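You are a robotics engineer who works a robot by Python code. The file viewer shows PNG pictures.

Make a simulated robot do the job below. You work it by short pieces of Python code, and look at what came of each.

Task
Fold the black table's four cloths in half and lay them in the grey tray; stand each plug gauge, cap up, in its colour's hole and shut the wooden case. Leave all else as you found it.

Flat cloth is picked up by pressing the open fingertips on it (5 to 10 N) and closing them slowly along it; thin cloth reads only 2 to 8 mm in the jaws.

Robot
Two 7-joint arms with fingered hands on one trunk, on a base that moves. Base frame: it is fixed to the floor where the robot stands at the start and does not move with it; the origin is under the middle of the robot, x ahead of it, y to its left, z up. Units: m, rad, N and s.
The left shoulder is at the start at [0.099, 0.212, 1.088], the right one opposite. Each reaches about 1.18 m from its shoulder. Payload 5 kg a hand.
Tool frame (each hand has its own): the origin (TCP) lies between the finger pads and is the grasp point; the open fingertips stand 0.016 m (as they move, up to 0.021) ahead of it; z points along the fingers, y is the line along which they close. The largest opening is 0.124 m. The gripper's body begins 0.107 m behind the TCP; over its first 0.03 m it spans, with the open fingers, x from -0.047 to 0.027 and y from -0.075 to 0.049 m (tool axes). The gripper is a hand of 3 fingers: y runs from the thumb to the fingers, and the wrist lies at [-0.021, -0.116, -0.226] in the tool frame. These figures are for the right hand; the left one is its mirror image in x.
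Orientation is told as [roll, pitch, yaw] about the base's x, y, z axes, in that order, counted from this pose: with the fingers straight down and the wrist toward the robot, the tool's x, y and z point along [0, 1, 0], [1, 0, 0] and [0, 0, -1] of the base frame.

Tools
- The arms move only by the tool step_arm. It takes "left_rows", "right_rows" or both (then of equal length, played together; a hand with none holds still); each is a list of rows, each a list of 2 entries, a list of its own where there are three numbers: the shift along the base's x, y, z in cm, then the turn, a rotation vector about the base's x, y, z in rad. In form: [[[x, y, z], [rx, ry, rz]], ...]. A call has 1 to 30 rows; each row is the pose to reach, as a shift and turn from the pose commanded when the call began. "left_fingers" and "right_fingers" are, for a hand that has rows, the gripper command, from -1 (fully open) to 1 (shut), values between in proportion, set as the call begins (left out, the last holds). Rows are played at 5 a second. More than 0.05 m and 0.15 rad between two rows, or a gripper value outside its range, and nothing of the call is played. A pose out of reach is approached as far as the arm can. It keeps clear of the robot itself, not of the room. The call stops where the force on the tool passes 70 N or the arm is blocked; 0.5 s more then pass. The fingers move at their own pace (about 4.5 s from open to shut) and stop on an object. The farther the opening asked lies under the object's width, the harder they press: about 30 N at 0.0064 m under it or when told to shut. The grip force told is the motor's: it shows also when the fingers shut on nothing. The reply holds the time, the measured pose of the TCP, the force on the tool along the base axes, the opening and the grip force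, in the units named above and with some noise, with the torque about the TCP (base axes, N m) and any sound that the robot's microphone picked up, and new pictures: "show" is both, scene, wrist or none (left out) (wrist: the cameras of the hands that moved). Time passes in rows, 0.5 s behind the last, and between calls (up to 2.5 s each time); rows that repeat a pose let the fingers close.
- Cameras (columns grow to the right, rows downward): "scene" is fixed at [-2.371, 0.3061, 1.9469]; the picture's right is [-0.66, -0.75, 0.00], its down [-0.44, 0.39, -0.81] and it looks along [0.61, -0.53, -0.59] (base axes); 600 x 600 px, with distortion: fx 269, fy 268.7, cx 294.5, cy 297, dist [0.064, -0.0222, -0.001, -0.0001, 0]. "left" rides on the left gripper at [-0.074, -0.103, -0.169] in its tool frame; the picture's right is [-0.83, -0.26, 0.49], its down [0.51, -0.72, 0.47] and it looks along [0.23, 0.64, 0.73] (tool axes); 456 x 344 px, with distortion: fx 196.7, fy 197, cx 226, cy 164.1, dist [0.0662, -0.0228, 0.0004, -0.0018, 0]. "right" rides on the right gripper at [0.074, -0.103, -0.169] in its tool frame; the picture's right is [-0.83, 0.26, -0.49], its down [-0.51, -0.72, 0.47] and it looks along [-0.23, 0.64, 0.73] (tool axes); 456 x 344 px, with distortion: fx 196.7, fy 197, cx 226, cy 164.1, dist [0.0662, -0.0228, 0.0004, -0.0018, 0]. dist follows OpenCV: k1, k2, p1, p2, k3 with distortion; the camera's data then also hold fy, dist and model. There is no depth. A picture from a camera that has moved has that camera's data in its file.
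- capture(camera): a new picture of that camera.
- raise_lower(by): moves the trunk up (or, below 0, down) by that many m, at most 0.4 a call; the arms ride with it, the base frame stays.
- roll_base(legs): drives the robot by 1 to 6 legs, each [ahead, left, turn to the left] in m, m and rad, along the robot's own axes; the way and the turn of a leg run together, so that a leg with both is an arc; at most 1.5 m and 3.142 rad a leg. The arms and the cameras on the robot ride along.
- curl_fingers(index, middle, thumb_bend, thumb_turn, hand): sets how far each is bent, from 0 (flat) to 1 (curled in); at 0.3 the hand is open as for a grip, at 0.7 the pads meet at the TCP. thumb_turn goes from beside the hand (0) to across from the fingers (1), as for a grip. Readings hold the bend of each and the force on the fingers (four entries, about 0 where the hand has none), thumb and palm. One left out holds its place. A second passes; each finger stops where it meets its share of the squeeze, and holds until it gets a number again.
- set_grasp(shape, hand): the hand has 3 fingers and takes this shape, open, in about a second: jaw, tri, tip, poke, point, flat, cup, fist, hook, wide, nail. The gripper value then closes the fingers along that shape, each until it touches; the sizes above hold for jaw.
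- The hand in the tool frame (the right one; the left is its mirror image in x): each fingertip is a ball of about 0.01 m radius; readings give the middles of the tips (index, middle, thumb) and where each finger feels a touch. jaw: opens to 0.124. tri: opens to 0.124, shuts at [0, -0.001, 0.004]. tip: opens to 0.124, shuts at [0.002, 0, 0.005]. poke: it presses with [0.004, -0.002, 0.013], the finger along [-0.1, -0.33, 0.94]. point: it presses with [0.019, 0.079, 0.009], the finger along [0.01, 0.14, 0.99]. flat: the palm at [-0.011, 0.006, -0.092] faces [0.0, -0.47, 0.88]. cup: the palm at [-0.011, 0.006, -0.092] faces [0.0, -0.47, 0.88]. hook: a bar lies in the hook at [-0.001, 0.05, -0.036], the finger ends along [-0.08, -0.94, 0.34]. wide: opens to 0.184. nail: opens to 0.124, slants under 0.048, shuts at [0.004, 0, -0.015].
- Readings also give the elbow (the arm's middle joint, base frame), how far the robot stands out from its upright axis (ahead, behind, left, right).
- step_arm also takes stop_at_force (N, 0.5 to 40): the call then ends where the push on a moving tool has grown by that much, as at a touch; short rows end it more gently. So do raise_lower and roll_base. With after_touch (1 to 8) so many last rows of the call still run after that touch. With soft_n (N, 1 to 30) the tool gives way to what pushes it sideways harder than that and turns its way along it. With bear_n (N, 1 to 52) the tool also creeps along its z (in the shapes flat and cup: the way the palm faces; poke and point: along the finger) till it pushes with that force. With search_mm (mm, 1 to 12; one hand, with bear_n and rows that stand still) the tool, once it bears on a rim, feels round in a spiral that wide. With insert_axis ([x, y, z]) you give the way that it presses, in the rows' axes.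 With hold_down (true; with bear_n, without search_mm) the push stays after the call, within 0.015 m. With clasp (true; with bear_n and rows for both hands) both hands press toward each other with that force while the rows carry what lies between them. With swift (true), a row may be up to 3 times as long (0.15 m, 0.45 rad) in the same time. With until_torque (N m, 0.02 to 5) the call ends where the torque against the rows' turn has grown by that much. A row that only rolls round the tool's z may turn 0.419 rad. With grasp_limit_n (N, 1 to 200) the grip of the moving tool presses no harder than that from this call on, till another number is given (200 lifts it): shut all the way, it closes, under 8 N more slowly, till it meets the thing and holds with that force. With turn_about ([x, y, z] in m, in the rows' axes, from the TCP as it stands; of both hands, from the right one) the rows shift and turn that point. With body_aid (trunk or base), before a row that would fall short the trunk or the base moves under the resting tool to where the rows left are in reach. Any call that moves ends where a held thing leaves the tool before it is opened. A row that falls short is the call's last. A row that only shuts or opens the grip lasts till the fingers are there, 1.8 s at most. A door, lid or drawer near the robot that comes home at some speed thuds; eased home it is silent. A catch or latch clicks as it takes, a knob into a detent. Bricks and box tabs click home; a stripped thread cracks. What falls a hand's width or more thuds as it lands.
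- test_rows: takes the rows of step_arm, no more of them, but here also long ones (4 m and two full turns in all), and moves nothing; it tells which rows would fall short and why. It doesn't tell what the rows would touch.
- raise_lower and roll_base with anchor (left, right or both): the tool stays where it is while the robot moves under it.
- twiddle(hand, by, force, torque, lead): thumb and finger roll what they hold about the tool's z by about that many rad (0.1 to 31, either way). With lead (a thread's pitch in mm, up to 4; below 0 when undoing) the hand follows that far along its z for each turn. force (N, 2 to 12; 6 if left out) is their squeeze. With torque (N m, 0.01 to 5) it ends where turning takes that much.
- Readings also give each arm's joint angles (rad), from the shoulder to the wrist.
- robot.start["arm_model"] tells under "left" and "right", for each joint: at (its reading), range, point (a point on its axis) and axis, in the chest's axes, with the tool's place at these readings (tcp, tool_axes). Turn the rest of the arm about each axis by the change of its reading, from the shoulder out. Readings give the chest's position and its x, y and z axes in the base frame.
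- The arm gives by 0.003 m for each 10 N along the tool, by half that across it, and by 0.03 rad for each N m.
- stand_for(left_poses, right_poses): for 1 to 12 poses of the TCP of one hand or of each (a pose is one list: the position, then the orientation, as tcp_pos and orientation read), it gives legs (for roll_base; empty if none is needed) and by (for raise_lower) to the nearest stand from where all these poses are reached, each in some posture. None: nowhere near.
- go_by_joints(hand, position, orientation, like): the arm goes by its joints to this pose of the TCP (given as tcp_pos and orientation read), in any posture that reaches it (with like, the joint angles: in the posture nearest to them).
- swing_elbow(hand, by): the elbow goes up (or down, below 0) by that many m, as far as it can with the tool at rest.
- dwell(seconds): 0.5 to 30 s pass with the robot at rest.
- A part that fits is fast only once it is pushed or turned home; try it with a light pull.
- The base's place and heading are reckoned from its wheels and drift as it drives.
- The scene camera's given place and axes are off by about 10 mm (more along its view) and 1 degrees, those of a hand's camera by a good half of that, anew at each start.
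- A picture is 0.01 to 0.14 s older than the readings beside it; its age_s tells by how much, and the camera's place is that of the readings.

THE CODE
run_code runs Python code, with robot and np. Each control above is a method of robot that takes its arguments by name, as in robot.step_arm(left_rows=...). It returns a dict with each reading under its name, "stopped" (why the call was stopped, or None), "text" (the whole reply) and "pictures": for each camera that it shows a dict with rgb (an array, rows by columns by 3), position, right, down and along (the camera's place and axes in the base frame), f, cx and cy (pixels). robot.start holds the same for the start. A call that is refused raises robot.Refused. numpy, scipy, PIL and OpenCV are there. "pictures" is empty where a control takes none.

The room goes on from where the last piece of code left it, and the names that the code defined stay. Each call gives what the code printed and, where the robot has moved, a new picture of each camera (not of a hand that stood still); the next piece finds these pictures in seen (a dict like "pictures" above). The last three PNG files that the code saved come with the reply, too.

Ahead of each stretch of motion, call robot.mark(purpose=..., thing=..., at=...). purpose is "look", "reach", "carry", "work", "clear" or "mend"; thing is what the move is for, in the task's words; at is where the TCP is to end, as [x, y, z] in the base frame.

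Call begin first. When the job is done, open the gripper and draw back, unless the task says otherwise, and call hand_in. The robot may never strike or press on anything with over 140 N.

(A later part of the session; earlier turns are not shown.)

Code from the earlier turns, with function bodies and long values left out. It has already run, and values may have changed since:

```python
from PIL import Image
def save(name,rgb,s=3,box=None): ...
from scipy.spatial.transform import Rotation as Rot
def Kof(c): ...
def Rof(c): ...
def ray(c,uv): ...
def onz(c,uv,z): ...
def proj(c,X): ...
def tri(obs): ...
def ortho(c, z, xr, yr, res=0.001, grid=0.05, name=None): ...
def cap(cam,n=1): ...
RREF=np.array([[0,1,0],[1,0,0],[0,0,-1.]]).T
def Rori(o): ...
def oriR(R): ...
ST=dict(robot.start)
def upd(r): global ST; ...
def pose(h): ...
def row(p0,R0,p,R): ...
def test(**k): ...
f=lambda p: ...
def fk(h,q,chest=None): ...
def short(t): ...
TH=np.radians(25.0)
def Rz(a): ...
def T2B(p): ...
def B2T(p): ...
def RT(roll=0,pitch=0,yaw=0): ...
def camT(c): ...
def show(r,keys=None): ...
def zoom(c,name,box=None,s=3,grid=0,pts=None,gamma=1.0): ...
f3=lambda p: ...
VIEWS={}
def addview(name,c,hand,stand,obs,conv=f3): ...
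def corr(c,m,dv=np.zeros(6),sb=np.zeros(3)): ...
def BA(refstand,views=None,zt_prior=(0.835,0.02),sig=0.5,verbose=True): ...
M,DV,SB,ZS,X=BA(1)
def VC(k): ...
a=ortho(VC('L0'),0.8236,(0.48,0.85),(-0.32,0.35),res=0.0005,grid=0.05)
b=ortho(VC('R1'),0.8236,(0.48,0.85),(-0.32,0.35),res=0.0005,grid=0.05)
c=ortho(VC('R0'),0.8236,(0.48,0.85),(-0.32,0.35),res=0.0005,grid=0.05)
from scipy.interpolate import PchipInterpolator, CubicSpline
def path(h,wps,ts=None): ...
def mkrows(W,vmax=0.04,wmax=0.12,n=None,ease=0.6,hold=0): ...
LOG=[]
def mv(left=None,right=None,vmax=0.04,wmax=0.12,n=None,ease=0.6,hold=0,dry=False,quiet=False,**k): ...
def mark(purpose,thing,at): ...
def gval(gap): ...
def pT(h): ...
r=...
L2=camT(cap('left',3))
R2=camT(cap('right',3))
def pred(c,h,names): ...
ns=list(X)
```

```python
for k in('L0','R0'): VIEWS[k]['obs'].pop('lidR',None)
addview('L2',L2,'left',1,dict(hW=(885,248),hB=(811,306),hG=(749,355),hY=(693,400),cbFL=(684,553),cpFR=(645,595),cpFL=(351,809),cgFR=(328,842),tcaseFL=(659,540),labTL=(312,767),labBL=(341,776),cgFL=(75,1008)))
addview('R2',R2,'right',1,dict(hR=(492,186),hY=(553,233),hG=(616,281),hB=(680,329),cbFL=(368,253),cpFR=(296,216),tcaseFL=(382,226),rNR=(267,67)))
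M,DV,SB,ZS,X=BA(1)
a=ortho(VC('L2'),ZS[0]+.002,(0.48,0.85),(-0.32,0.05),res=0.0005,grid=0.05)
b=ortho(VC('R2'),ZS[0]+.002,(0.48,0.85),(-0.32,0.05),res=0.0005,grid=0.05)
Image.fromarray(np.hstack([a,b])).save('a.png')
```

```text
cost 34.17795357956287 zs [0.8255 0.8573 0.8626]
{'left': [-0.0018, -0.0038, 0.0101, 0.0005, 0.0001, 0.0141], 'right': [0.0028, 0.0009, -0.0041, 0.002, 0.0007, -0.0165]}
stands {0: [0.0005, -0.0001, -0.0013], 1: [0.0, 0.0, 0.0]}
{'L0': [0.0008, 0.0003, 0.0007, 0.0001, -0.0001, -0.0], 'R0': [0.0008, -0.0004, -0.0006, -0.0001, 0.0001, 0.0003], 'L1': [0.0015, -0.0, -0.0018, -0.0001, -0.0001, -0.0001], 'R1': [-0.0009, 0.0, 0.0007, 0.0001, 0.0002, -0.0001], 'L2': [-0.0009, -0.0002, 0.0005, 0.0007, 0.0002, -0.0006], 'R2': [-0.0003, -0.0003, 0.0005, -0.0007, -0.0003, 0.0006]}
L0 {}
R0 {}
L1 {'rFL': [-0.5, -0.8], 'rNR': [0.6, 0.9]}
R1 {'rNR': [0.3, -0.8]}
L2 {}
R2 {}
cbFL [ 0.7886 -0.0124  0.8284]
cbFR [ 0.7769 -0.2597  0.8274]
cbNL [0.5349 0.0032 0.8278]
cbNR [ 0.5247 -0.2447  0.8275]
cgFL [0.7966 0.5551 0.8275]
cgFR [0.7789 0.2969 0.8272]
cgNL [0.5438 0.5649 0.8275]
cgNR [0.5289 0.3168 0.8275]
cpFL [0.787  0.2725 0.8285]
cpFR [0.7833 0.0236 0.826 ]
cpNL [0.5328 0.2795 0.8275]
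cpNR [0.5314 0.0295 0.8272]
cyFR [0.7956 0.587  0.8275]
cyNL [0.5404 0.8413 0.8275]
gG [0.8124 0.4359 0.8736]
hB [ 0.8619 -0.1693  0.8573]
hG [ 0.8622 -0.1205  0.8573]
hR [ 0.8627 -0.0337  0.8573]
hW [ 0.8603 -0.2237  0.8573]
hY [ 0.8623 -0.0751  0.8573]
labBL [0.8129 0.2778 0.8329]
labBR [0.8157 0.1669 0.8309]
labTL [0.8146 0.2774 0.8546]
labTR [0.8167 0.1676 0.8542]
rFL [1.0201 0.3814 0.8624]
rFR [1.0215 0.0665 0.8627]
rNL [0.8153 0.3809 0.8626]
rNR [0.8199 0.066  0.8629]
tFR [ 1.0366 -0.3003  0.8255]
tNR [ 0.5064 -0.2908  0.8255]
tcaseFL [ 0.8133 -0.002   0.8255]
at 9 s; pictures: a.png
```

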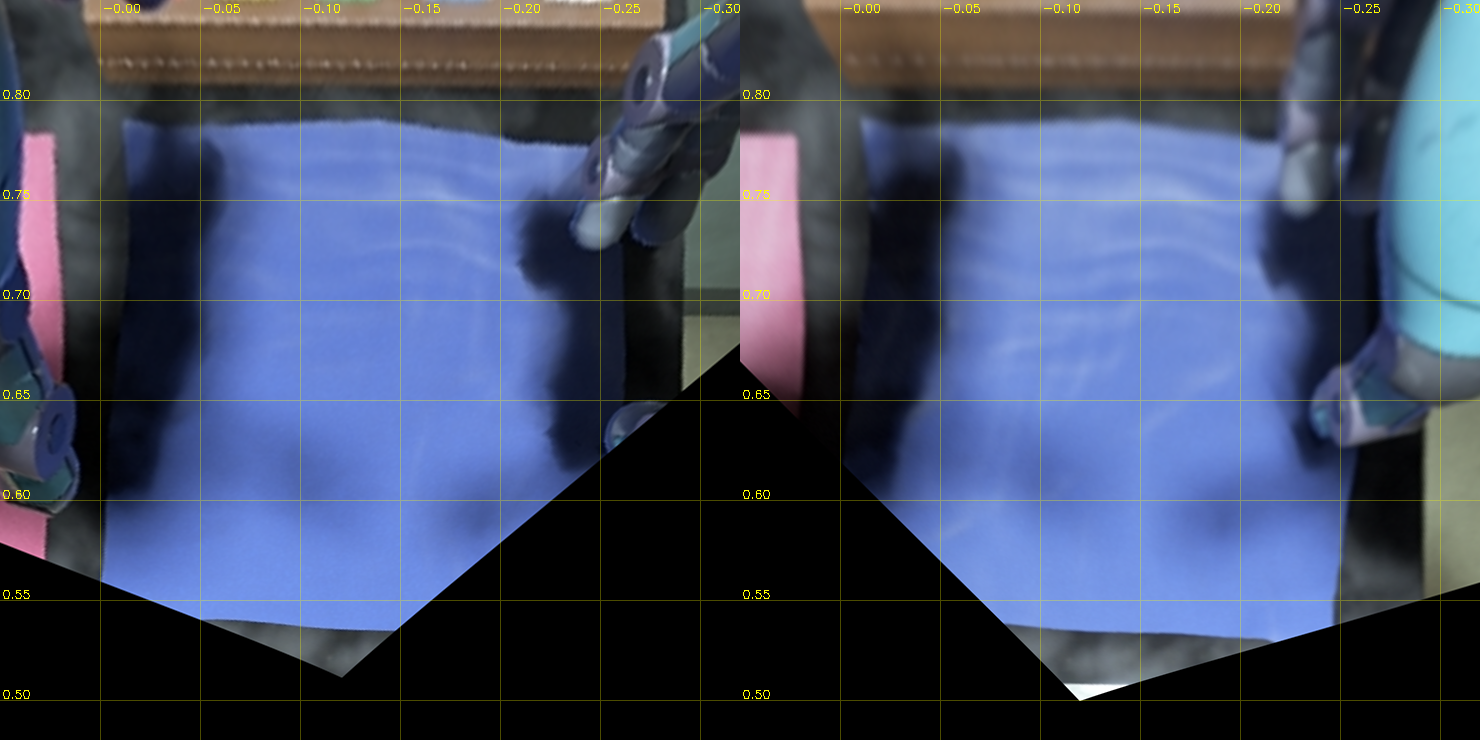

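```python
PIT=-0.035
mark('reach','blue cloth',(0.664,-0.043,0.843))
mv(left=[((0.664,-0.043,0.885),RT(0,PIT,-0.15)),((0.664,-0.043,0.851),RT(0,PIT,-0.15))],right=[((0.654,-0.219,0.868),RT(0,PIT,0.04)),((0.654,-0.219,0.851),RT(0,PIT,0.04))],n=9,left_fingers=gval(0.06))
Z=[[0,0,0],[0,0,0]]
r=robot.step_arm(left_rows=[Z]*6,right_rows=[Z]*6,bear_n=7); show(r)
print(ST['left_fingertips'],ST['right_fingertips'])
```

```text
t 11.0 stopped: None
left T [ 0.6644 -0.043   0.8506] ori [ 0.002 -0.038 -0.148] F [0.3 0.2 0.2] gap 0.0603 grip 0.0 ff [0.0, 0.1, 0.1, 0.0, 0.0, 0.1] elbow [0.53 0.43 1.  ]
right T [ 0.6545 -0.2194  0.851 ] ori [ 0.004 -0.033  0.038] F [ 0.4 -0.2  0.1] gap 0.0595 grip 0.0 ff [0.1, 0.1, 0.0, 0.0, 0.1, 0.0] elbow [ 0.28 -0.6   1.04]
base T [-0.003  0.048] 0.0087
  > left joints allow a turn about the tool's z of: [4.189, -1.571]
  > right joints allow a turn about the tool's z of: [1.745, -4.014]
t 12.6 stopped: None
left T [ 0.6643 -0.0425  0.8402] ori [ 0.    -0.033 -0.148] F [ 0.5 -0.2  7.3] gap 0.0597 grip 0.1 ff [0.0, 0.0, 0.0, 0.0, 7.2, 0.0] elbow [0.53 0.43 0.99]
right T [ 0.655  -0.2185  0.8379] ori [ 0.004 -0.03   0.039] F [-0.1 -0.3  8.5] gap 0.0598 grip 0.1 ff [0.0, 0.1, 0.0, 0.0, 2.4, 0.0] elbow [ 0.28 -0.6   1.03]
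base T [-0.003  0.048] 0.0087
  > left joints allow a turn about the tool's z of: [4.189, -1.571]
  > right joints allow a turn about the tool's z of: [1.745, -4.014]
[[-0.0072, 0.0397, 0.0057], [0.014, 0.0397, 0.0044], [0.0001, -0.0408, 0.0032]] [[0.0076, 0.0402, 0.0053], [-0.0148, 0.0399, 0.0056], [-0.0001, -0.0409, 0.0025]]
at 13 s; pictures: scene, right, left
```

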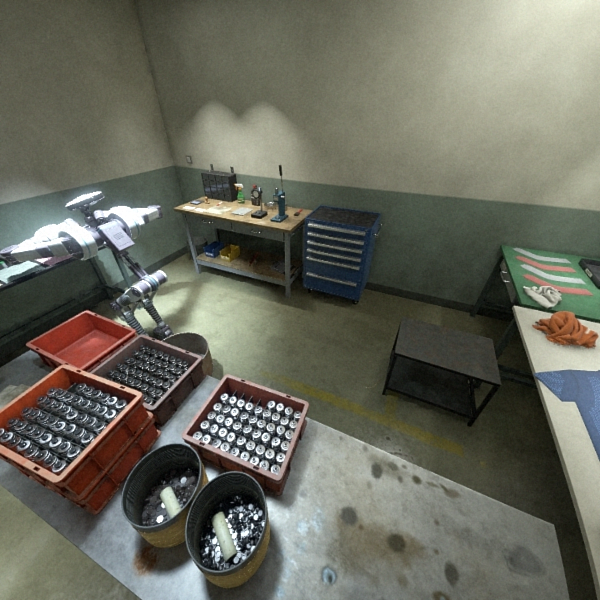

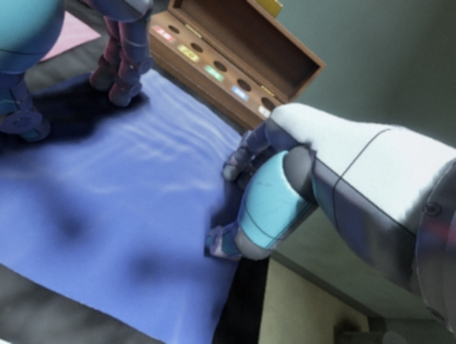

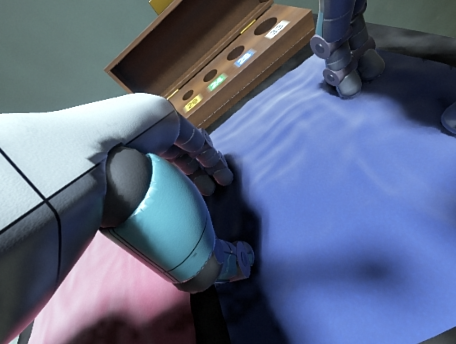

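```python
print(r['text'])
for h in('left','right'):
    F=B2T(ST[h+'_ft_force']); Mo=B2T(ST[h+'_moment']); print(h,F.round(2),Mo.round(3),'cop u,v',(-Mo[1]/F[2]).round(3),(Mo[0]/F[2]).round(3))
zoom(cap('left',2),'a.png',(150,0,456,300),4,gamma=0.7);
```

```text
t: 12.6
left_tcp_pos: [0.62, 0.2422, 0.8402]
left_orientation: [0.0, -0.033, 0.288]
left_ft_force: [0.5, 0.0, 7.3]
left_mean force: [0.25, 0.12, 2.51]
left_moment: [-0.14, 0.34, 0.01]
left_finger_gap: 0.0597
left_gripper_force: 0.1
left_shape: jaw
left_bend: [0.5, 0.51, 0.5, 1.0]
left_finger forces: [0.0, 0.0, 0.0, 0.0, 7.2, 0.0]
left_fingertips: [[-0.0072, 0.0397, 0.0057], [0.014, 0.0397, 0.0044], [0.0001, -0.0408, 0.0032]]
left_touch: [-, -, [-0.0057, -0.0469, 0.0151]]
left_joint angles: [1.969, 0.433, -1.396, 2.091, 0.75, -1.641, 1.388]
left_elbow: [0.299, 0.619, 0.9921]
right_tcp_pos: [0.686, 0.0788, 0.8379]
right_orientation: [0.004, -0.03, 0.475]
right_ft_force: [0.0, -0.3, 8.5]
right_mean force: [0.15, 0.01, 1.52]
right_moment: [-0.24, 0.33, 0.01]
right_finger_gap: 0.0598
right_gripper_force: 0.1
right_shape: jaw
right_bend: [0.51, 0.51, 0.5, 1.0]
right_finger forces: [0.0, 0.1, 0.0, 0.0, 2.4, 0.0]
right_fingertips: [[0.0076, 0.0402, 0.0053], [-0.0148, 0.0399, 0.0056], [-0.0001, -0.0409, 0.0025]]
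right_touch: [-, -, [0.0053, -0.0463, 0.0164]]
right_joint angles: [1.81, 1.251, -1.21, 2.295, 0.901, -1.278, 1.054]
right_elbow: [0.5049, -0.431, 1.0321]
left joints allow a turn about the tool's z of: [4.189, -1.571]
right joints allow a turn about the tool's z of: [1.745, -4.014]
trunk travel left (down, up): [-0.277, 0.286]
robot x, y, heading: [-0.0227, 0.0423, 0.445]
stands out: [0.75, 0.3, 0.46, 0.74]
chest position: [0.0509, 0.0794, 1.101]
chest axes: [[0.731, 0.3475, -0.5872], [-0.4295, 0.9031, -0.0003], [0.5302, 0.2524, 0.8094]]
left [ 0.45 -0.21  7.3 ] [0.017 0.367 0.01 ] cop u,v -0.05 0.002
right [-0.13 -0.27  8.5 ] [-0.078  0.401  0.01 ] cop u,v -0.047 -0.009
at 13 s; pictures: a.png
```

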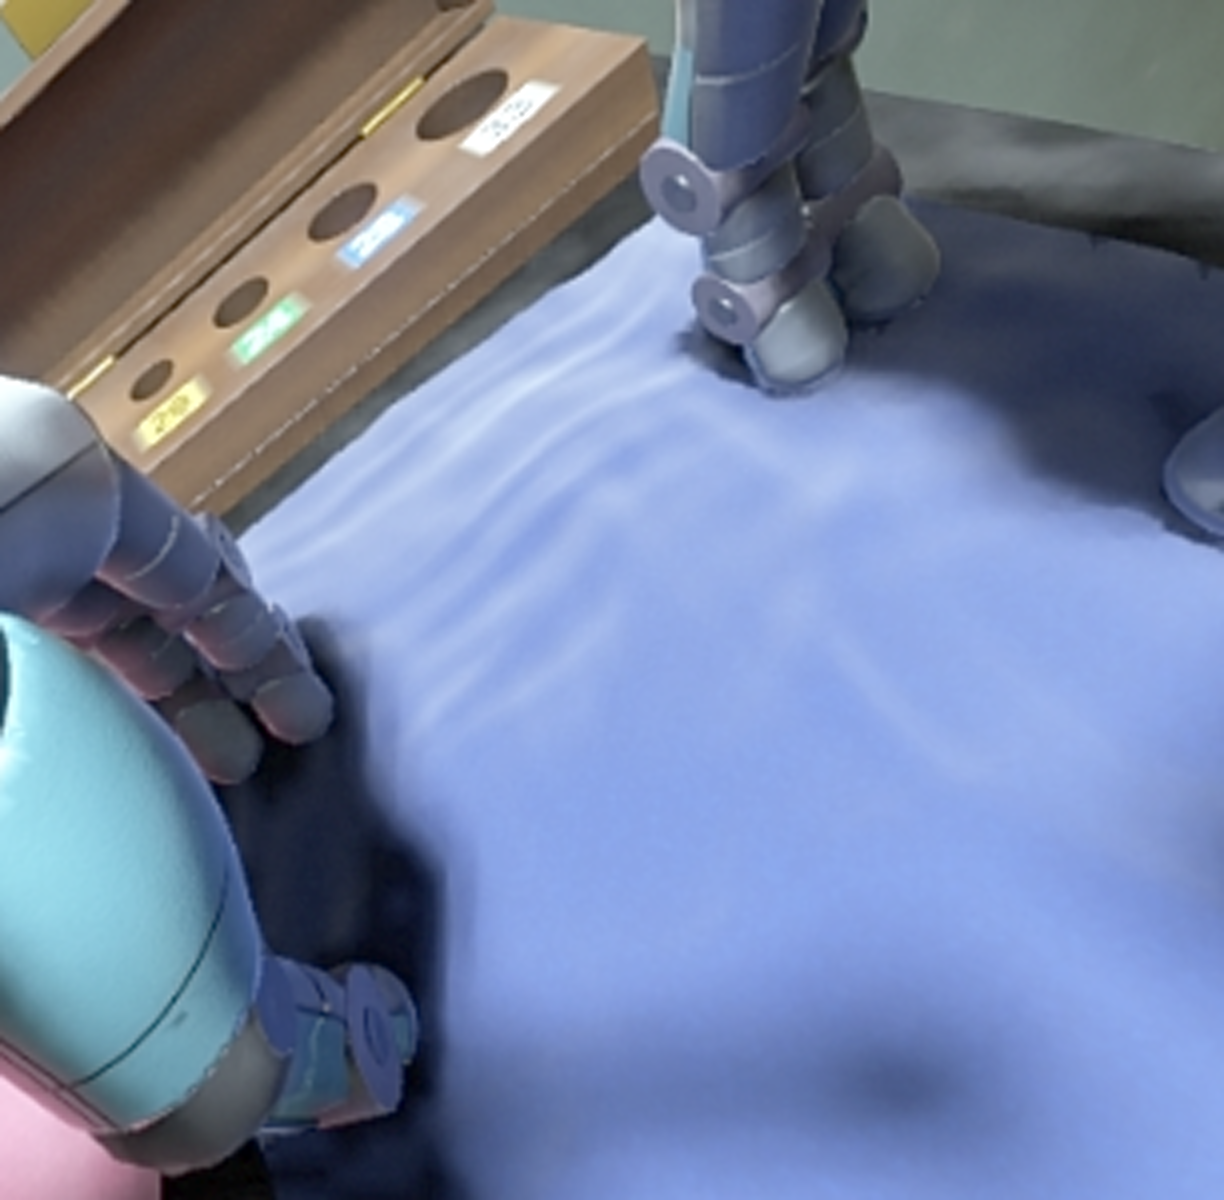

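```python
def cop():
    for h in('left','right'):
        F=B2T(ST[h+'_ft_force']); Mo=B2T(ST[h+'_moment']); print(h,F.round(2),'cop u,v',(-Mo[1]/F[2]).round(3),(Mo[0]/F[2]).round(3),ST.get(h+'_touch'))
def drow(dp=(0,0,0),dr=(0,0,0)): return [(T2B(dp)*100).tolist(),T2B(dr).tolist()]
rows=[drow((0,0,-0.0008),(0,0.018,0))]+[drow((0,0,-0.0016),(0,0.036,0))]*3
r=robot.step_arm(left_rows=rows,right_rows=rows,bear_n=7); show(r); cop()
```

```text
t 13.7 stopped: None
left T [ 0.6646 -0.0432  0.8394] ori [-0.005 -0.009 -0.153] F [0.4 0.1 4.9] gap 0.06 grip 0.1 ff [1.8, 0.0, 0.1, 0.0, 0.3, 0.1] elbow [0.53 0.43 0.99]
right T [ 0.6548 -0.2187  0.8373] ori [0.003 0.002 0.039] F [ 0.7 -1.2  7.1] gap 0.06 grip 0.1 ff [1.8, 0.7, 0.1, 0.0, 0.4, 0.0] elbow [ 0.28 -0.6   1.03]
base T [-0.003  0.048] 0.0087
  > left joints allow a turn about the tool's z of: [4.189, -1.571]
  > right joints allow a turn about the tool's z of: [1.92, -4.014]
left [0.4  0.15 4.9 ] cop u,v 0.029 -0.016 [[-0.0126, 0.0417, 0.0159], None, [-0.005, -0.0459, 0.0159]]
right [ 0.75 -1.23  7.1 ] cop u,v -0.006 -0.002 [[0.0129, 0.0417, 0.0158], [-0.012, 0.0381, 0.016], [0.0045, -0.0464, 0.0152]]
at 14 s; pictures: scene
```

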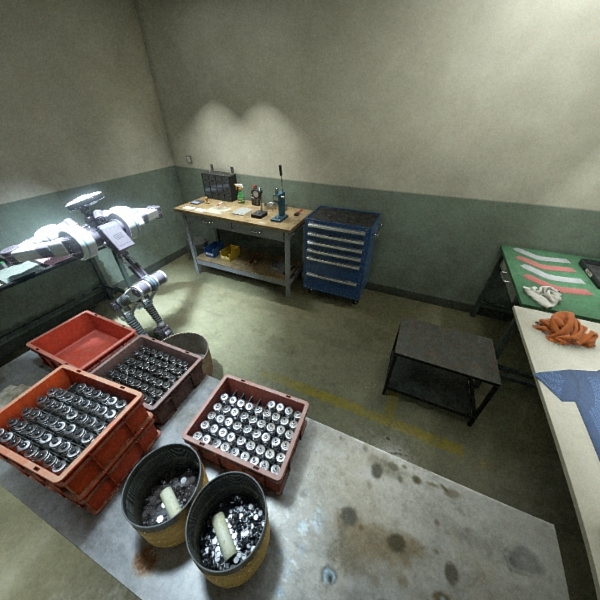

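```python
r=robot.step_arm(left_rows=[Z]*8,right_rows=[Z]*8,bear_n=7,left_fingers=1,right_fingers=1); show(r); cop()
print(ST['left_fingertips'],ST['right_fingertips'])
zoom(cap('left',2),'a.png',gamma=0.7);zoom(cap('right',2),'b.png',gamma=0.7);
```

```text
t 20.3 stopped: None
left T [ 0.6641 -0.043   0.8379] ori [-0.007 -0.007 -0.153] F [-0.9  0.9  7.4] gap 0.0 grip 30.4 ff [4.0, 0.0, 0.0, 0.1, 0.1, 0.1] elbow [0.53 0.43 0.99]
right T [ 0.655  -0.2186  0.836 ] ori [ 0.007 -0.005  0.039] F [0.7 0.2 7.1] gap 0.0114 grip 29.9 ff [0.1, 0.0, 0.0, 0.0, 0.1, 0.1] elbow [ 0.28 -0.6   1.03]
base T [-0.003  0.048] 0.0087
  > left joints allow a turn about the tool's z of: [4.189, -1.571]
  > right joints allow a turn about the tool's z of: [1.92, -4.014]
left [-0.92  0.87  7.4 ] cop u,v 0.008 -0.012 [[-0.0126, 0.0211, 0.0154], None, None]
right [0.66 0.24 7.1 ] cop u,v 0.02 0.006 [[0.0129, 0.0417, 0.0158], [-0.012, 0.0381, 0.016], [0.0045, -0.0464, 0.0152]]
[[-0.0074, 0.0215, 0.0036], [0.0149, -0.0061, 0.0013], [-0.0009, 0.0048, 0.0001]] [[0.0095, 0.0218, 0.004], [-0.0153, 0.0209, 0.0026], [0.0006, 0.0061, -0.0008]]
at 20 s; pictures: scene, right, left, a.png, b.png
```

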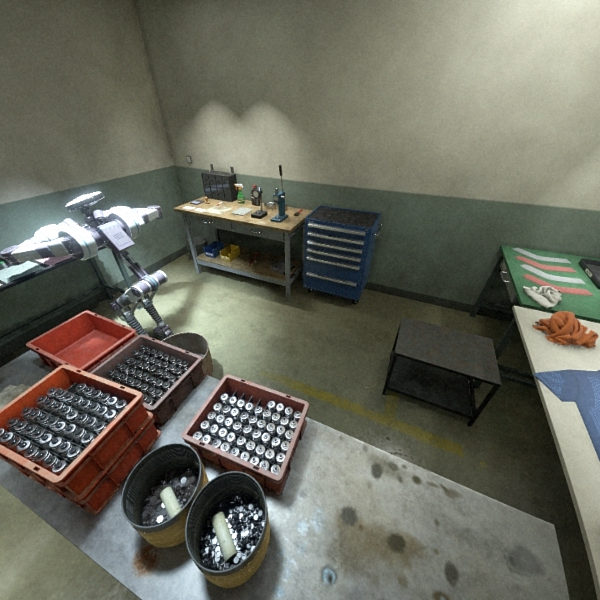

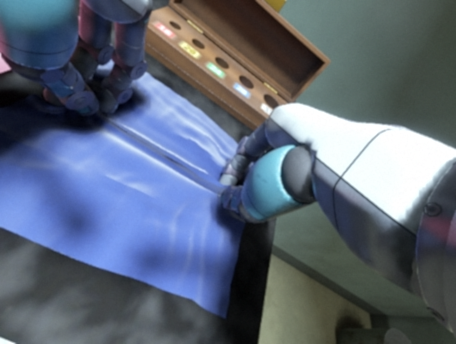

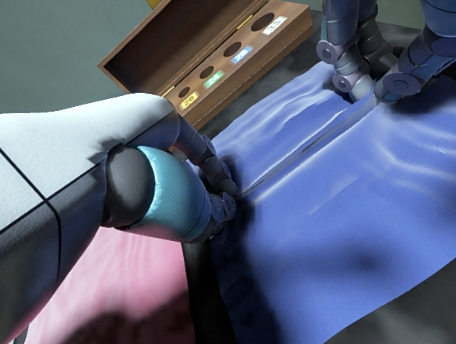

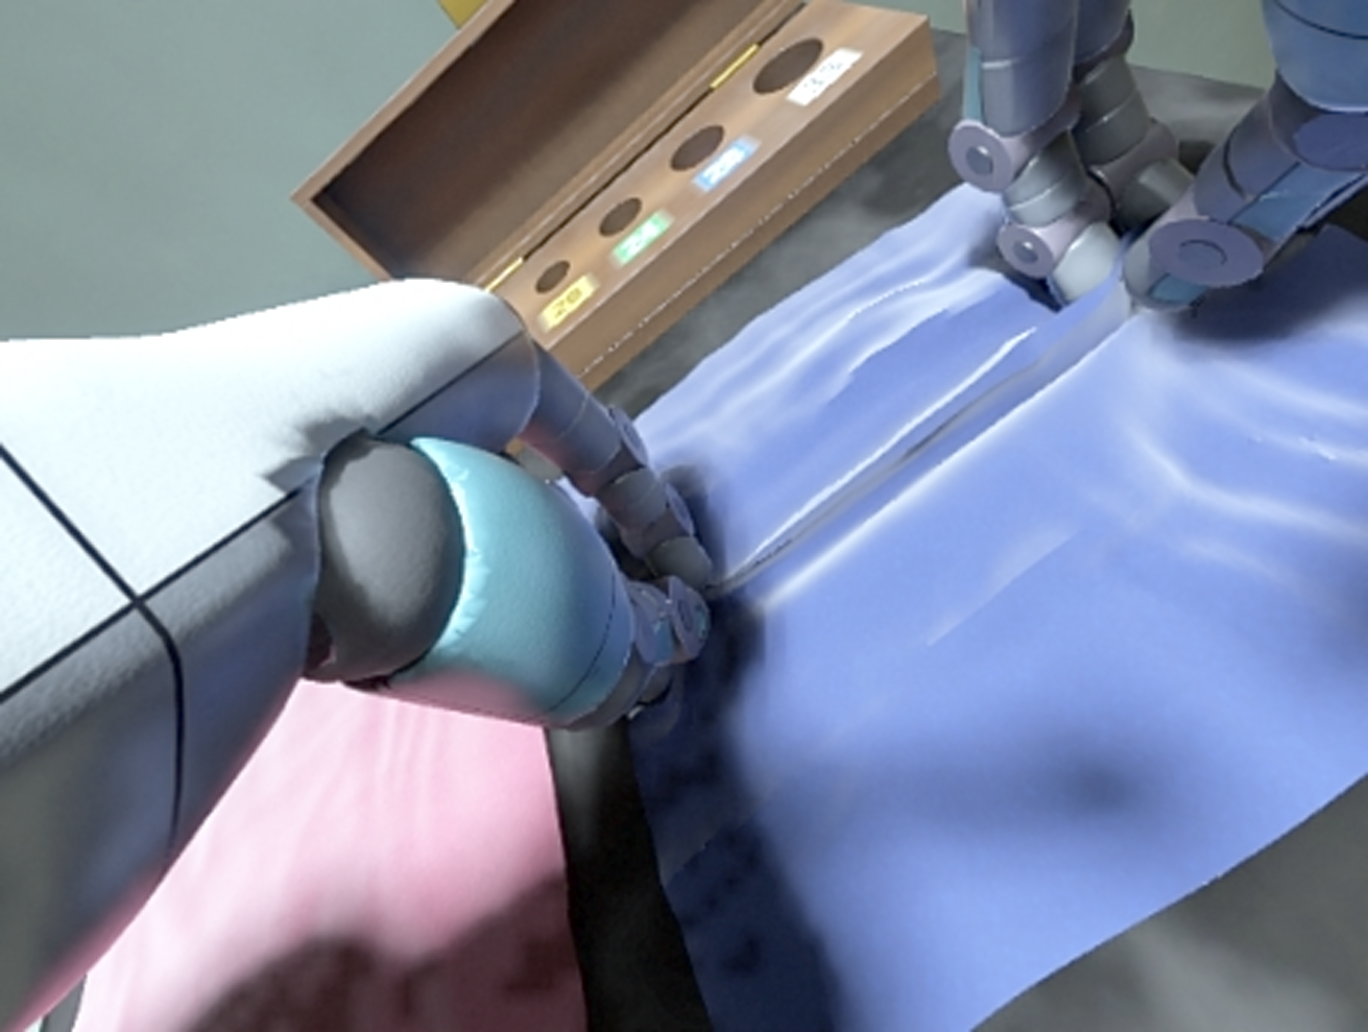

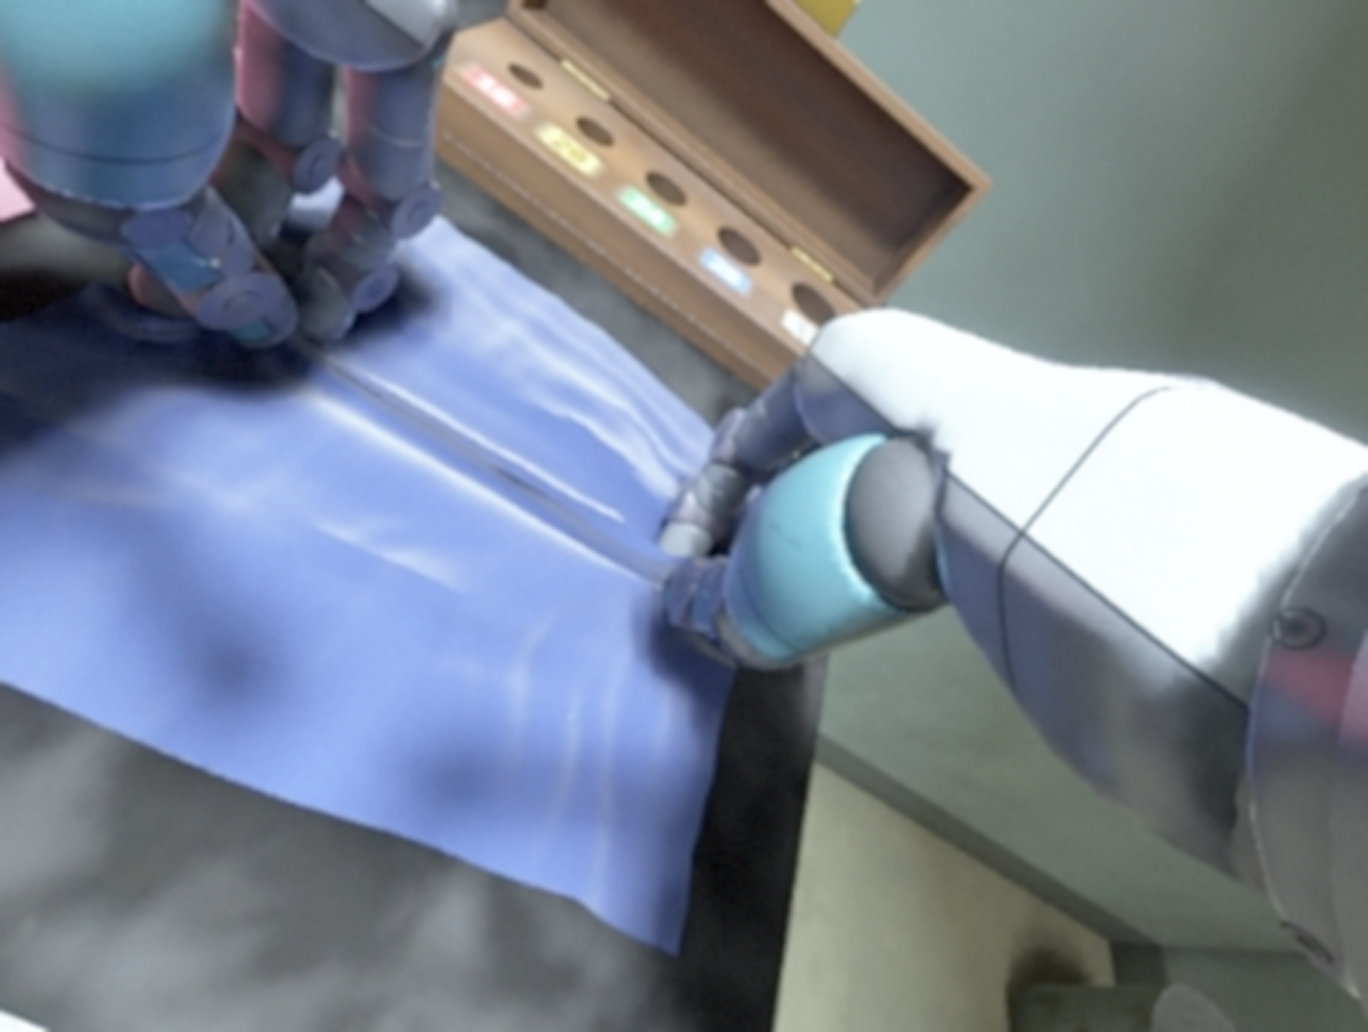

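```python
def cur(h,n=2): return corr(camT(cap(h,n)),M[h])
zc=0.826
a=ortho(cur('left'),zc,(0.48,0.85),(-0.32,0.05),res=0.0005,grid=0.05)
b=ortho(cur('right'),zc,(0.48,0.85),(-0.32,0.05),res=0.0005,grid=0.05)
Image.fromarray(np.hstack([a,b])).save('a.png')
mark('work','blue cloth',(0.664,-0.043,1.0))
pl,pr=pT('left'),pT('right')
mv(left=[((pl[0],pl[1],0.91),RT(0,0,-0.15))],right=[((pr[0],pr[1],0.91),RT(0,0,0.04))],vmax=0.015)
zoom(cap('left',2),'b.png',gamma=0.7);zoom(cap('right',2),'c.png',gamma=0.7);
```

```text
t 22.2 stopped: None
left T [ 0.6644 -0.0429  0.906 ] ori [ 0.009  0.005 -0.146] F [ 0.3 -0.3  0. ] gap 0.0 grip 30.3 ff [0.0, 0.0, 0.1, 0.0, 0.0, 0.0] elbow [0.54 0.42 1.03]
right T [ 0.6549 -0.2189  0.9056] ori [-0.005  0.007  0.039] F [ 0.2  0.8 -0.1] gap 0.0112 grip 30.3 ff [0.1, 0.1, 0.1, 0.1, 0.0, 0.0] elbow [ 0.29 -0.6   1.05]
base T [-0.003  0.048] 0.0087
  > left joints allow a turn about the tool's z of: [4.189, -1.745]
  > right joints allow a turn about the tool's z of: [1.92, -3.84]
at 22 s; pictures: scene, right, left, a.png, b.png, c.png
```

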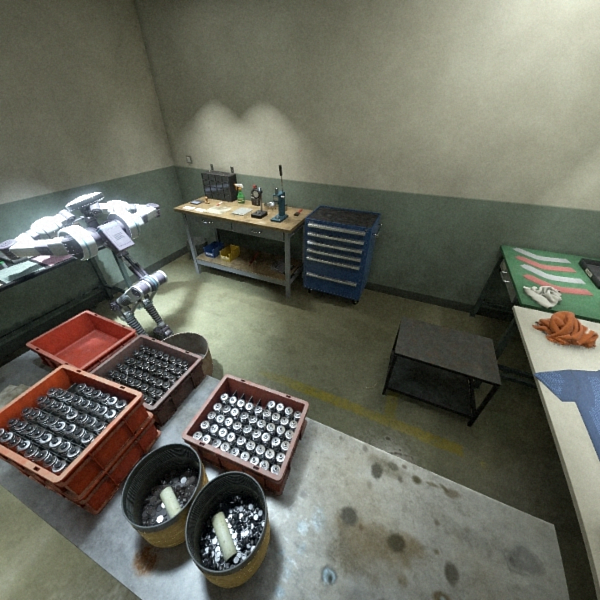

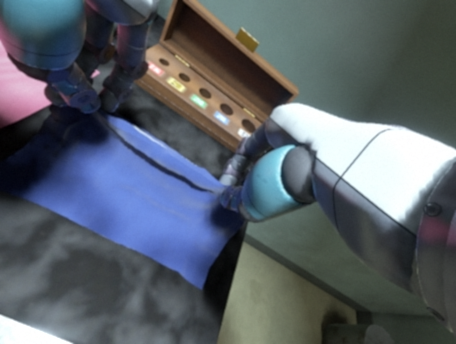

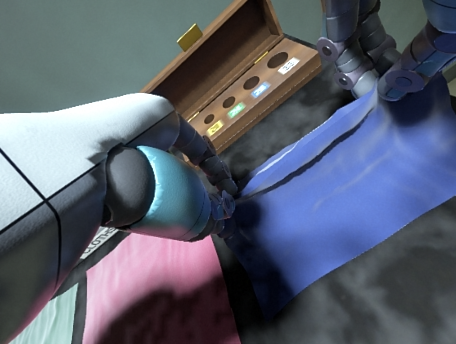

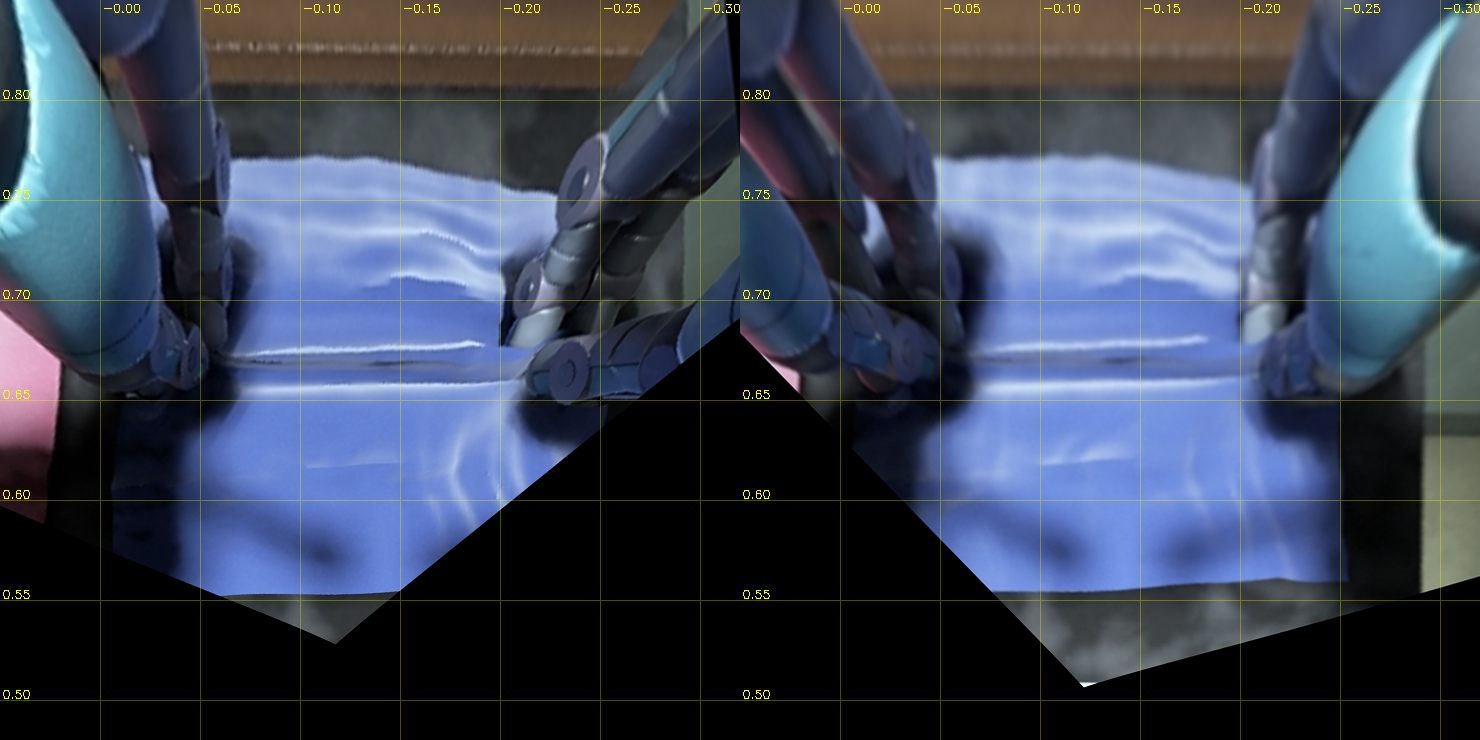

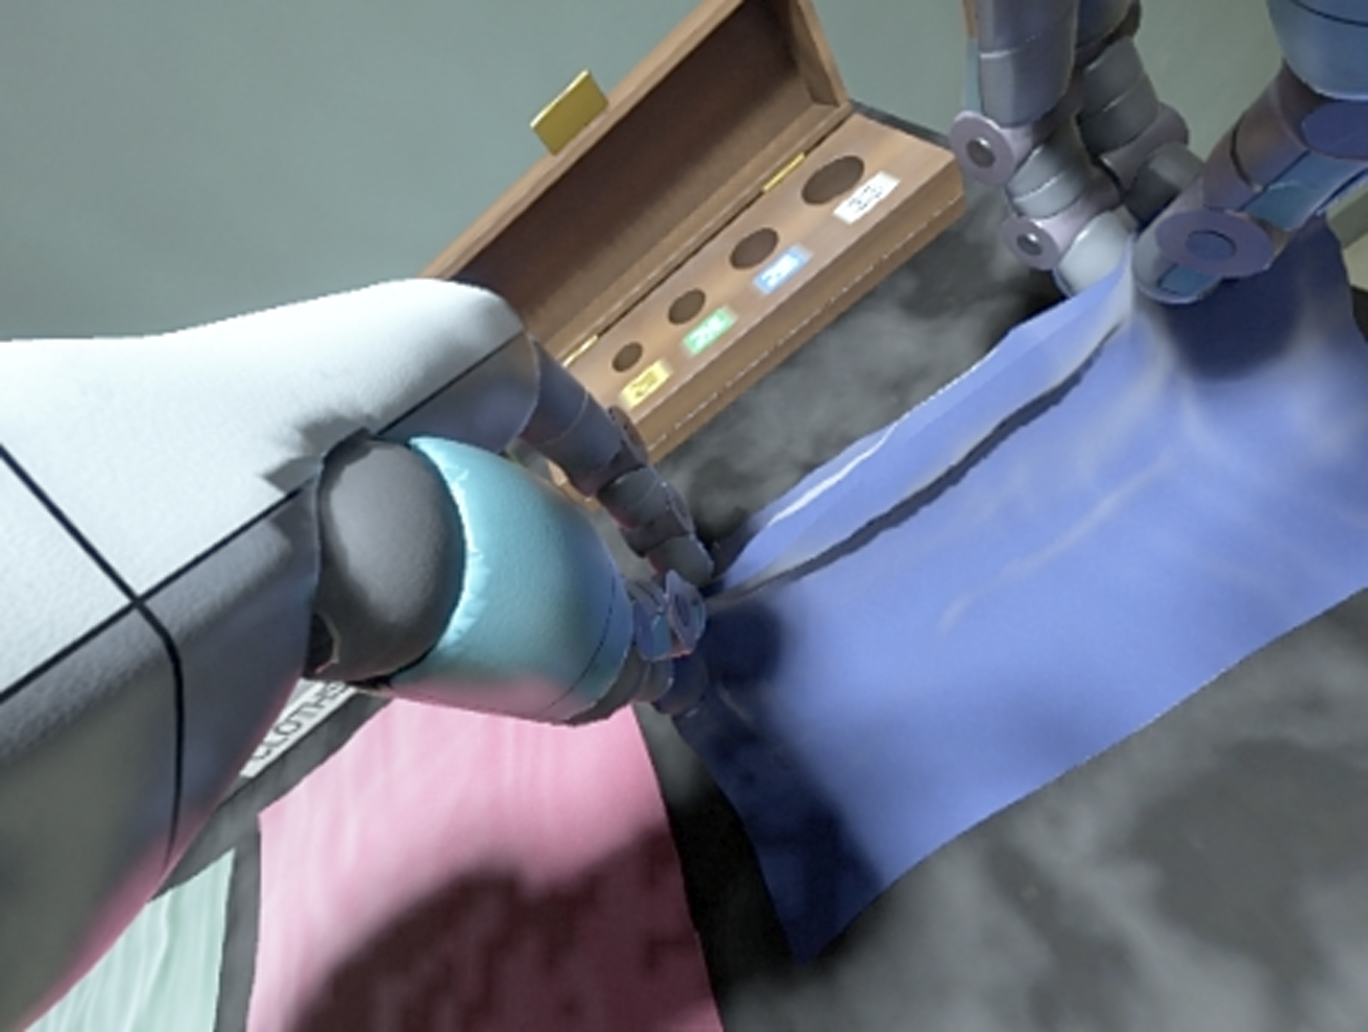

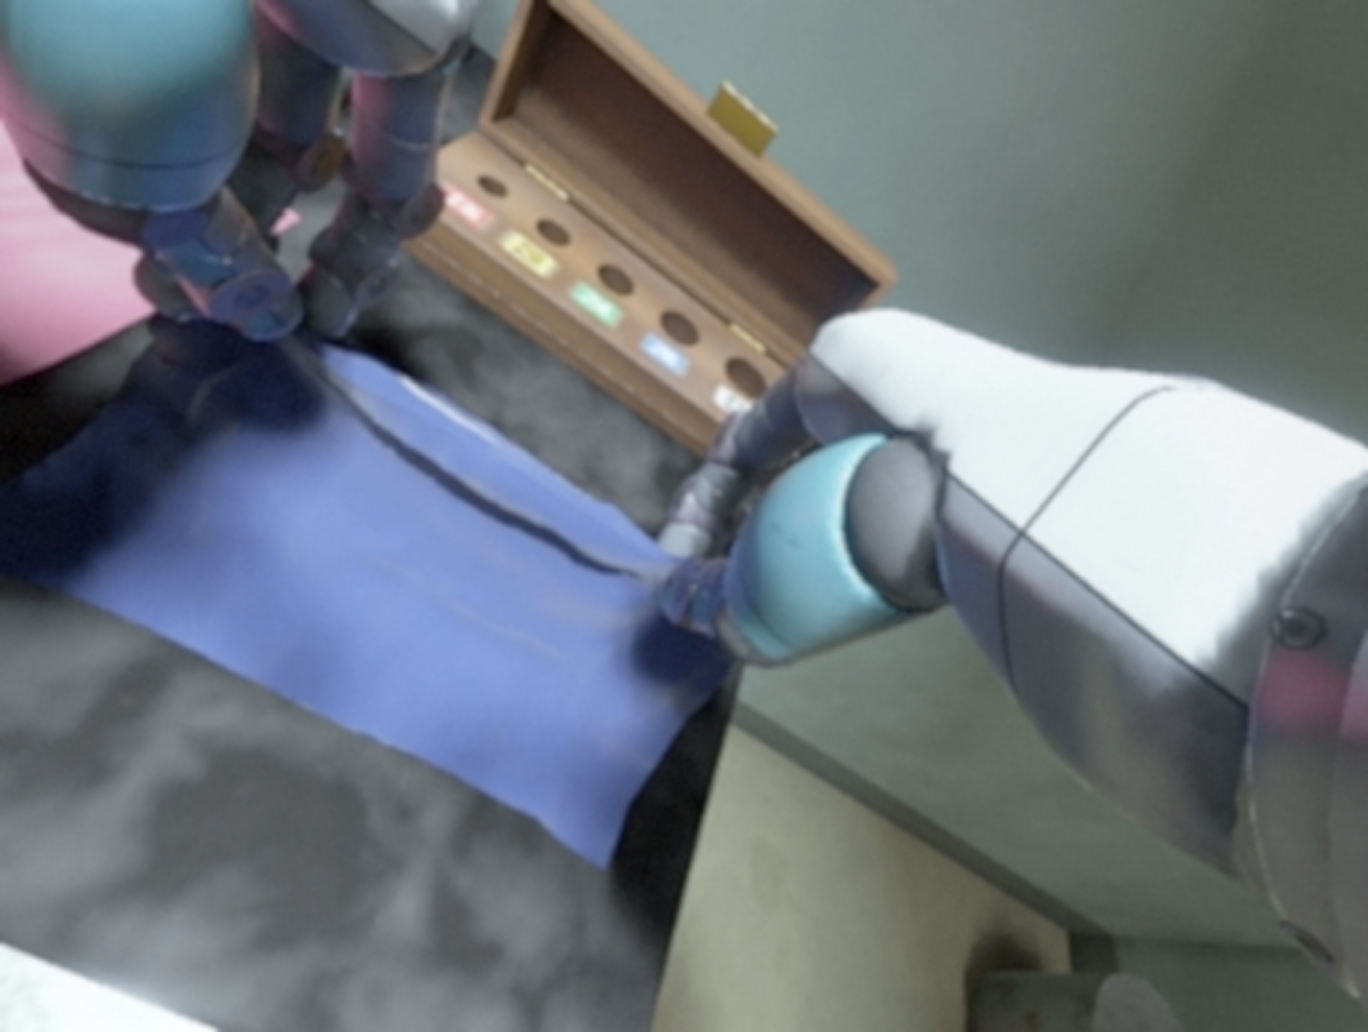

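```python
def pair(u,v,z,ang=0.0,pitch=0.0,sp=0.088,toe=0.095):
    d=np.array([-np.sin(ang),np.cos(ang),0])*sp; c=np.array([u,v,z])
    return (c+d,Rz(TH+ang)@Rori([0,pitch,0])@RREF.T@Rz(-toe)@RREF),(c-d,Rz(TH+ang)@Rori([0,pitch,0])@RREF.T@Rz(toe)@RREF)
def mv2(ws,**k):
    P_=[pair(*w) for w in ws]
    return mv(left=[p[0] for p in P_],right=[p[1] for p in P_],**k)
mark('carry','blue cloth',(0.963,0.3115,0.877))
mv2([(0.66,-0.125,0.98,-0.055),(0.68,0.0,1.01,-0.045),(0.73,0.19,1.0,-0.03),(0.765,0.2235,0.995,-0.025)],vmax=0.035)
zoom(cap('left',2),'b.png',gamma=0.7);zoom(cap('right',2),'c.png',gamma=0.7);
```

```text
t 26.8 stopped: None
left T [0.7676 0.3113 0.995 ] ori [-0.003  0.002 -0.125] F [-0.1 -0.2  0.2] gap 0.0 grip 2.5 ff [0.1, 0.0, 0.0, 0.0, 0.0, 0.0] elbow [0.38 0.65 1.06]
right T [0.7625 0.1355 0.9957] ori [-0.002 -0.003  0.075] F [-0.2 -0.  -0.2] gap 0.0112 grip 30.0 ff [0.1, 0.0, 0.0, 0.1, 0.0, 0.0] elbow [ 0.56 -0.31  1.09]
base T [-0.003  0.048] 0.0087
  > left joints allow a turn about the tool's z of: [3.491, -2.618]
  > right joints allow a turn about the tool's z of: [2.269, -3.665]
at 27 s; pictures: scene, right, left, b.png, c.png
```

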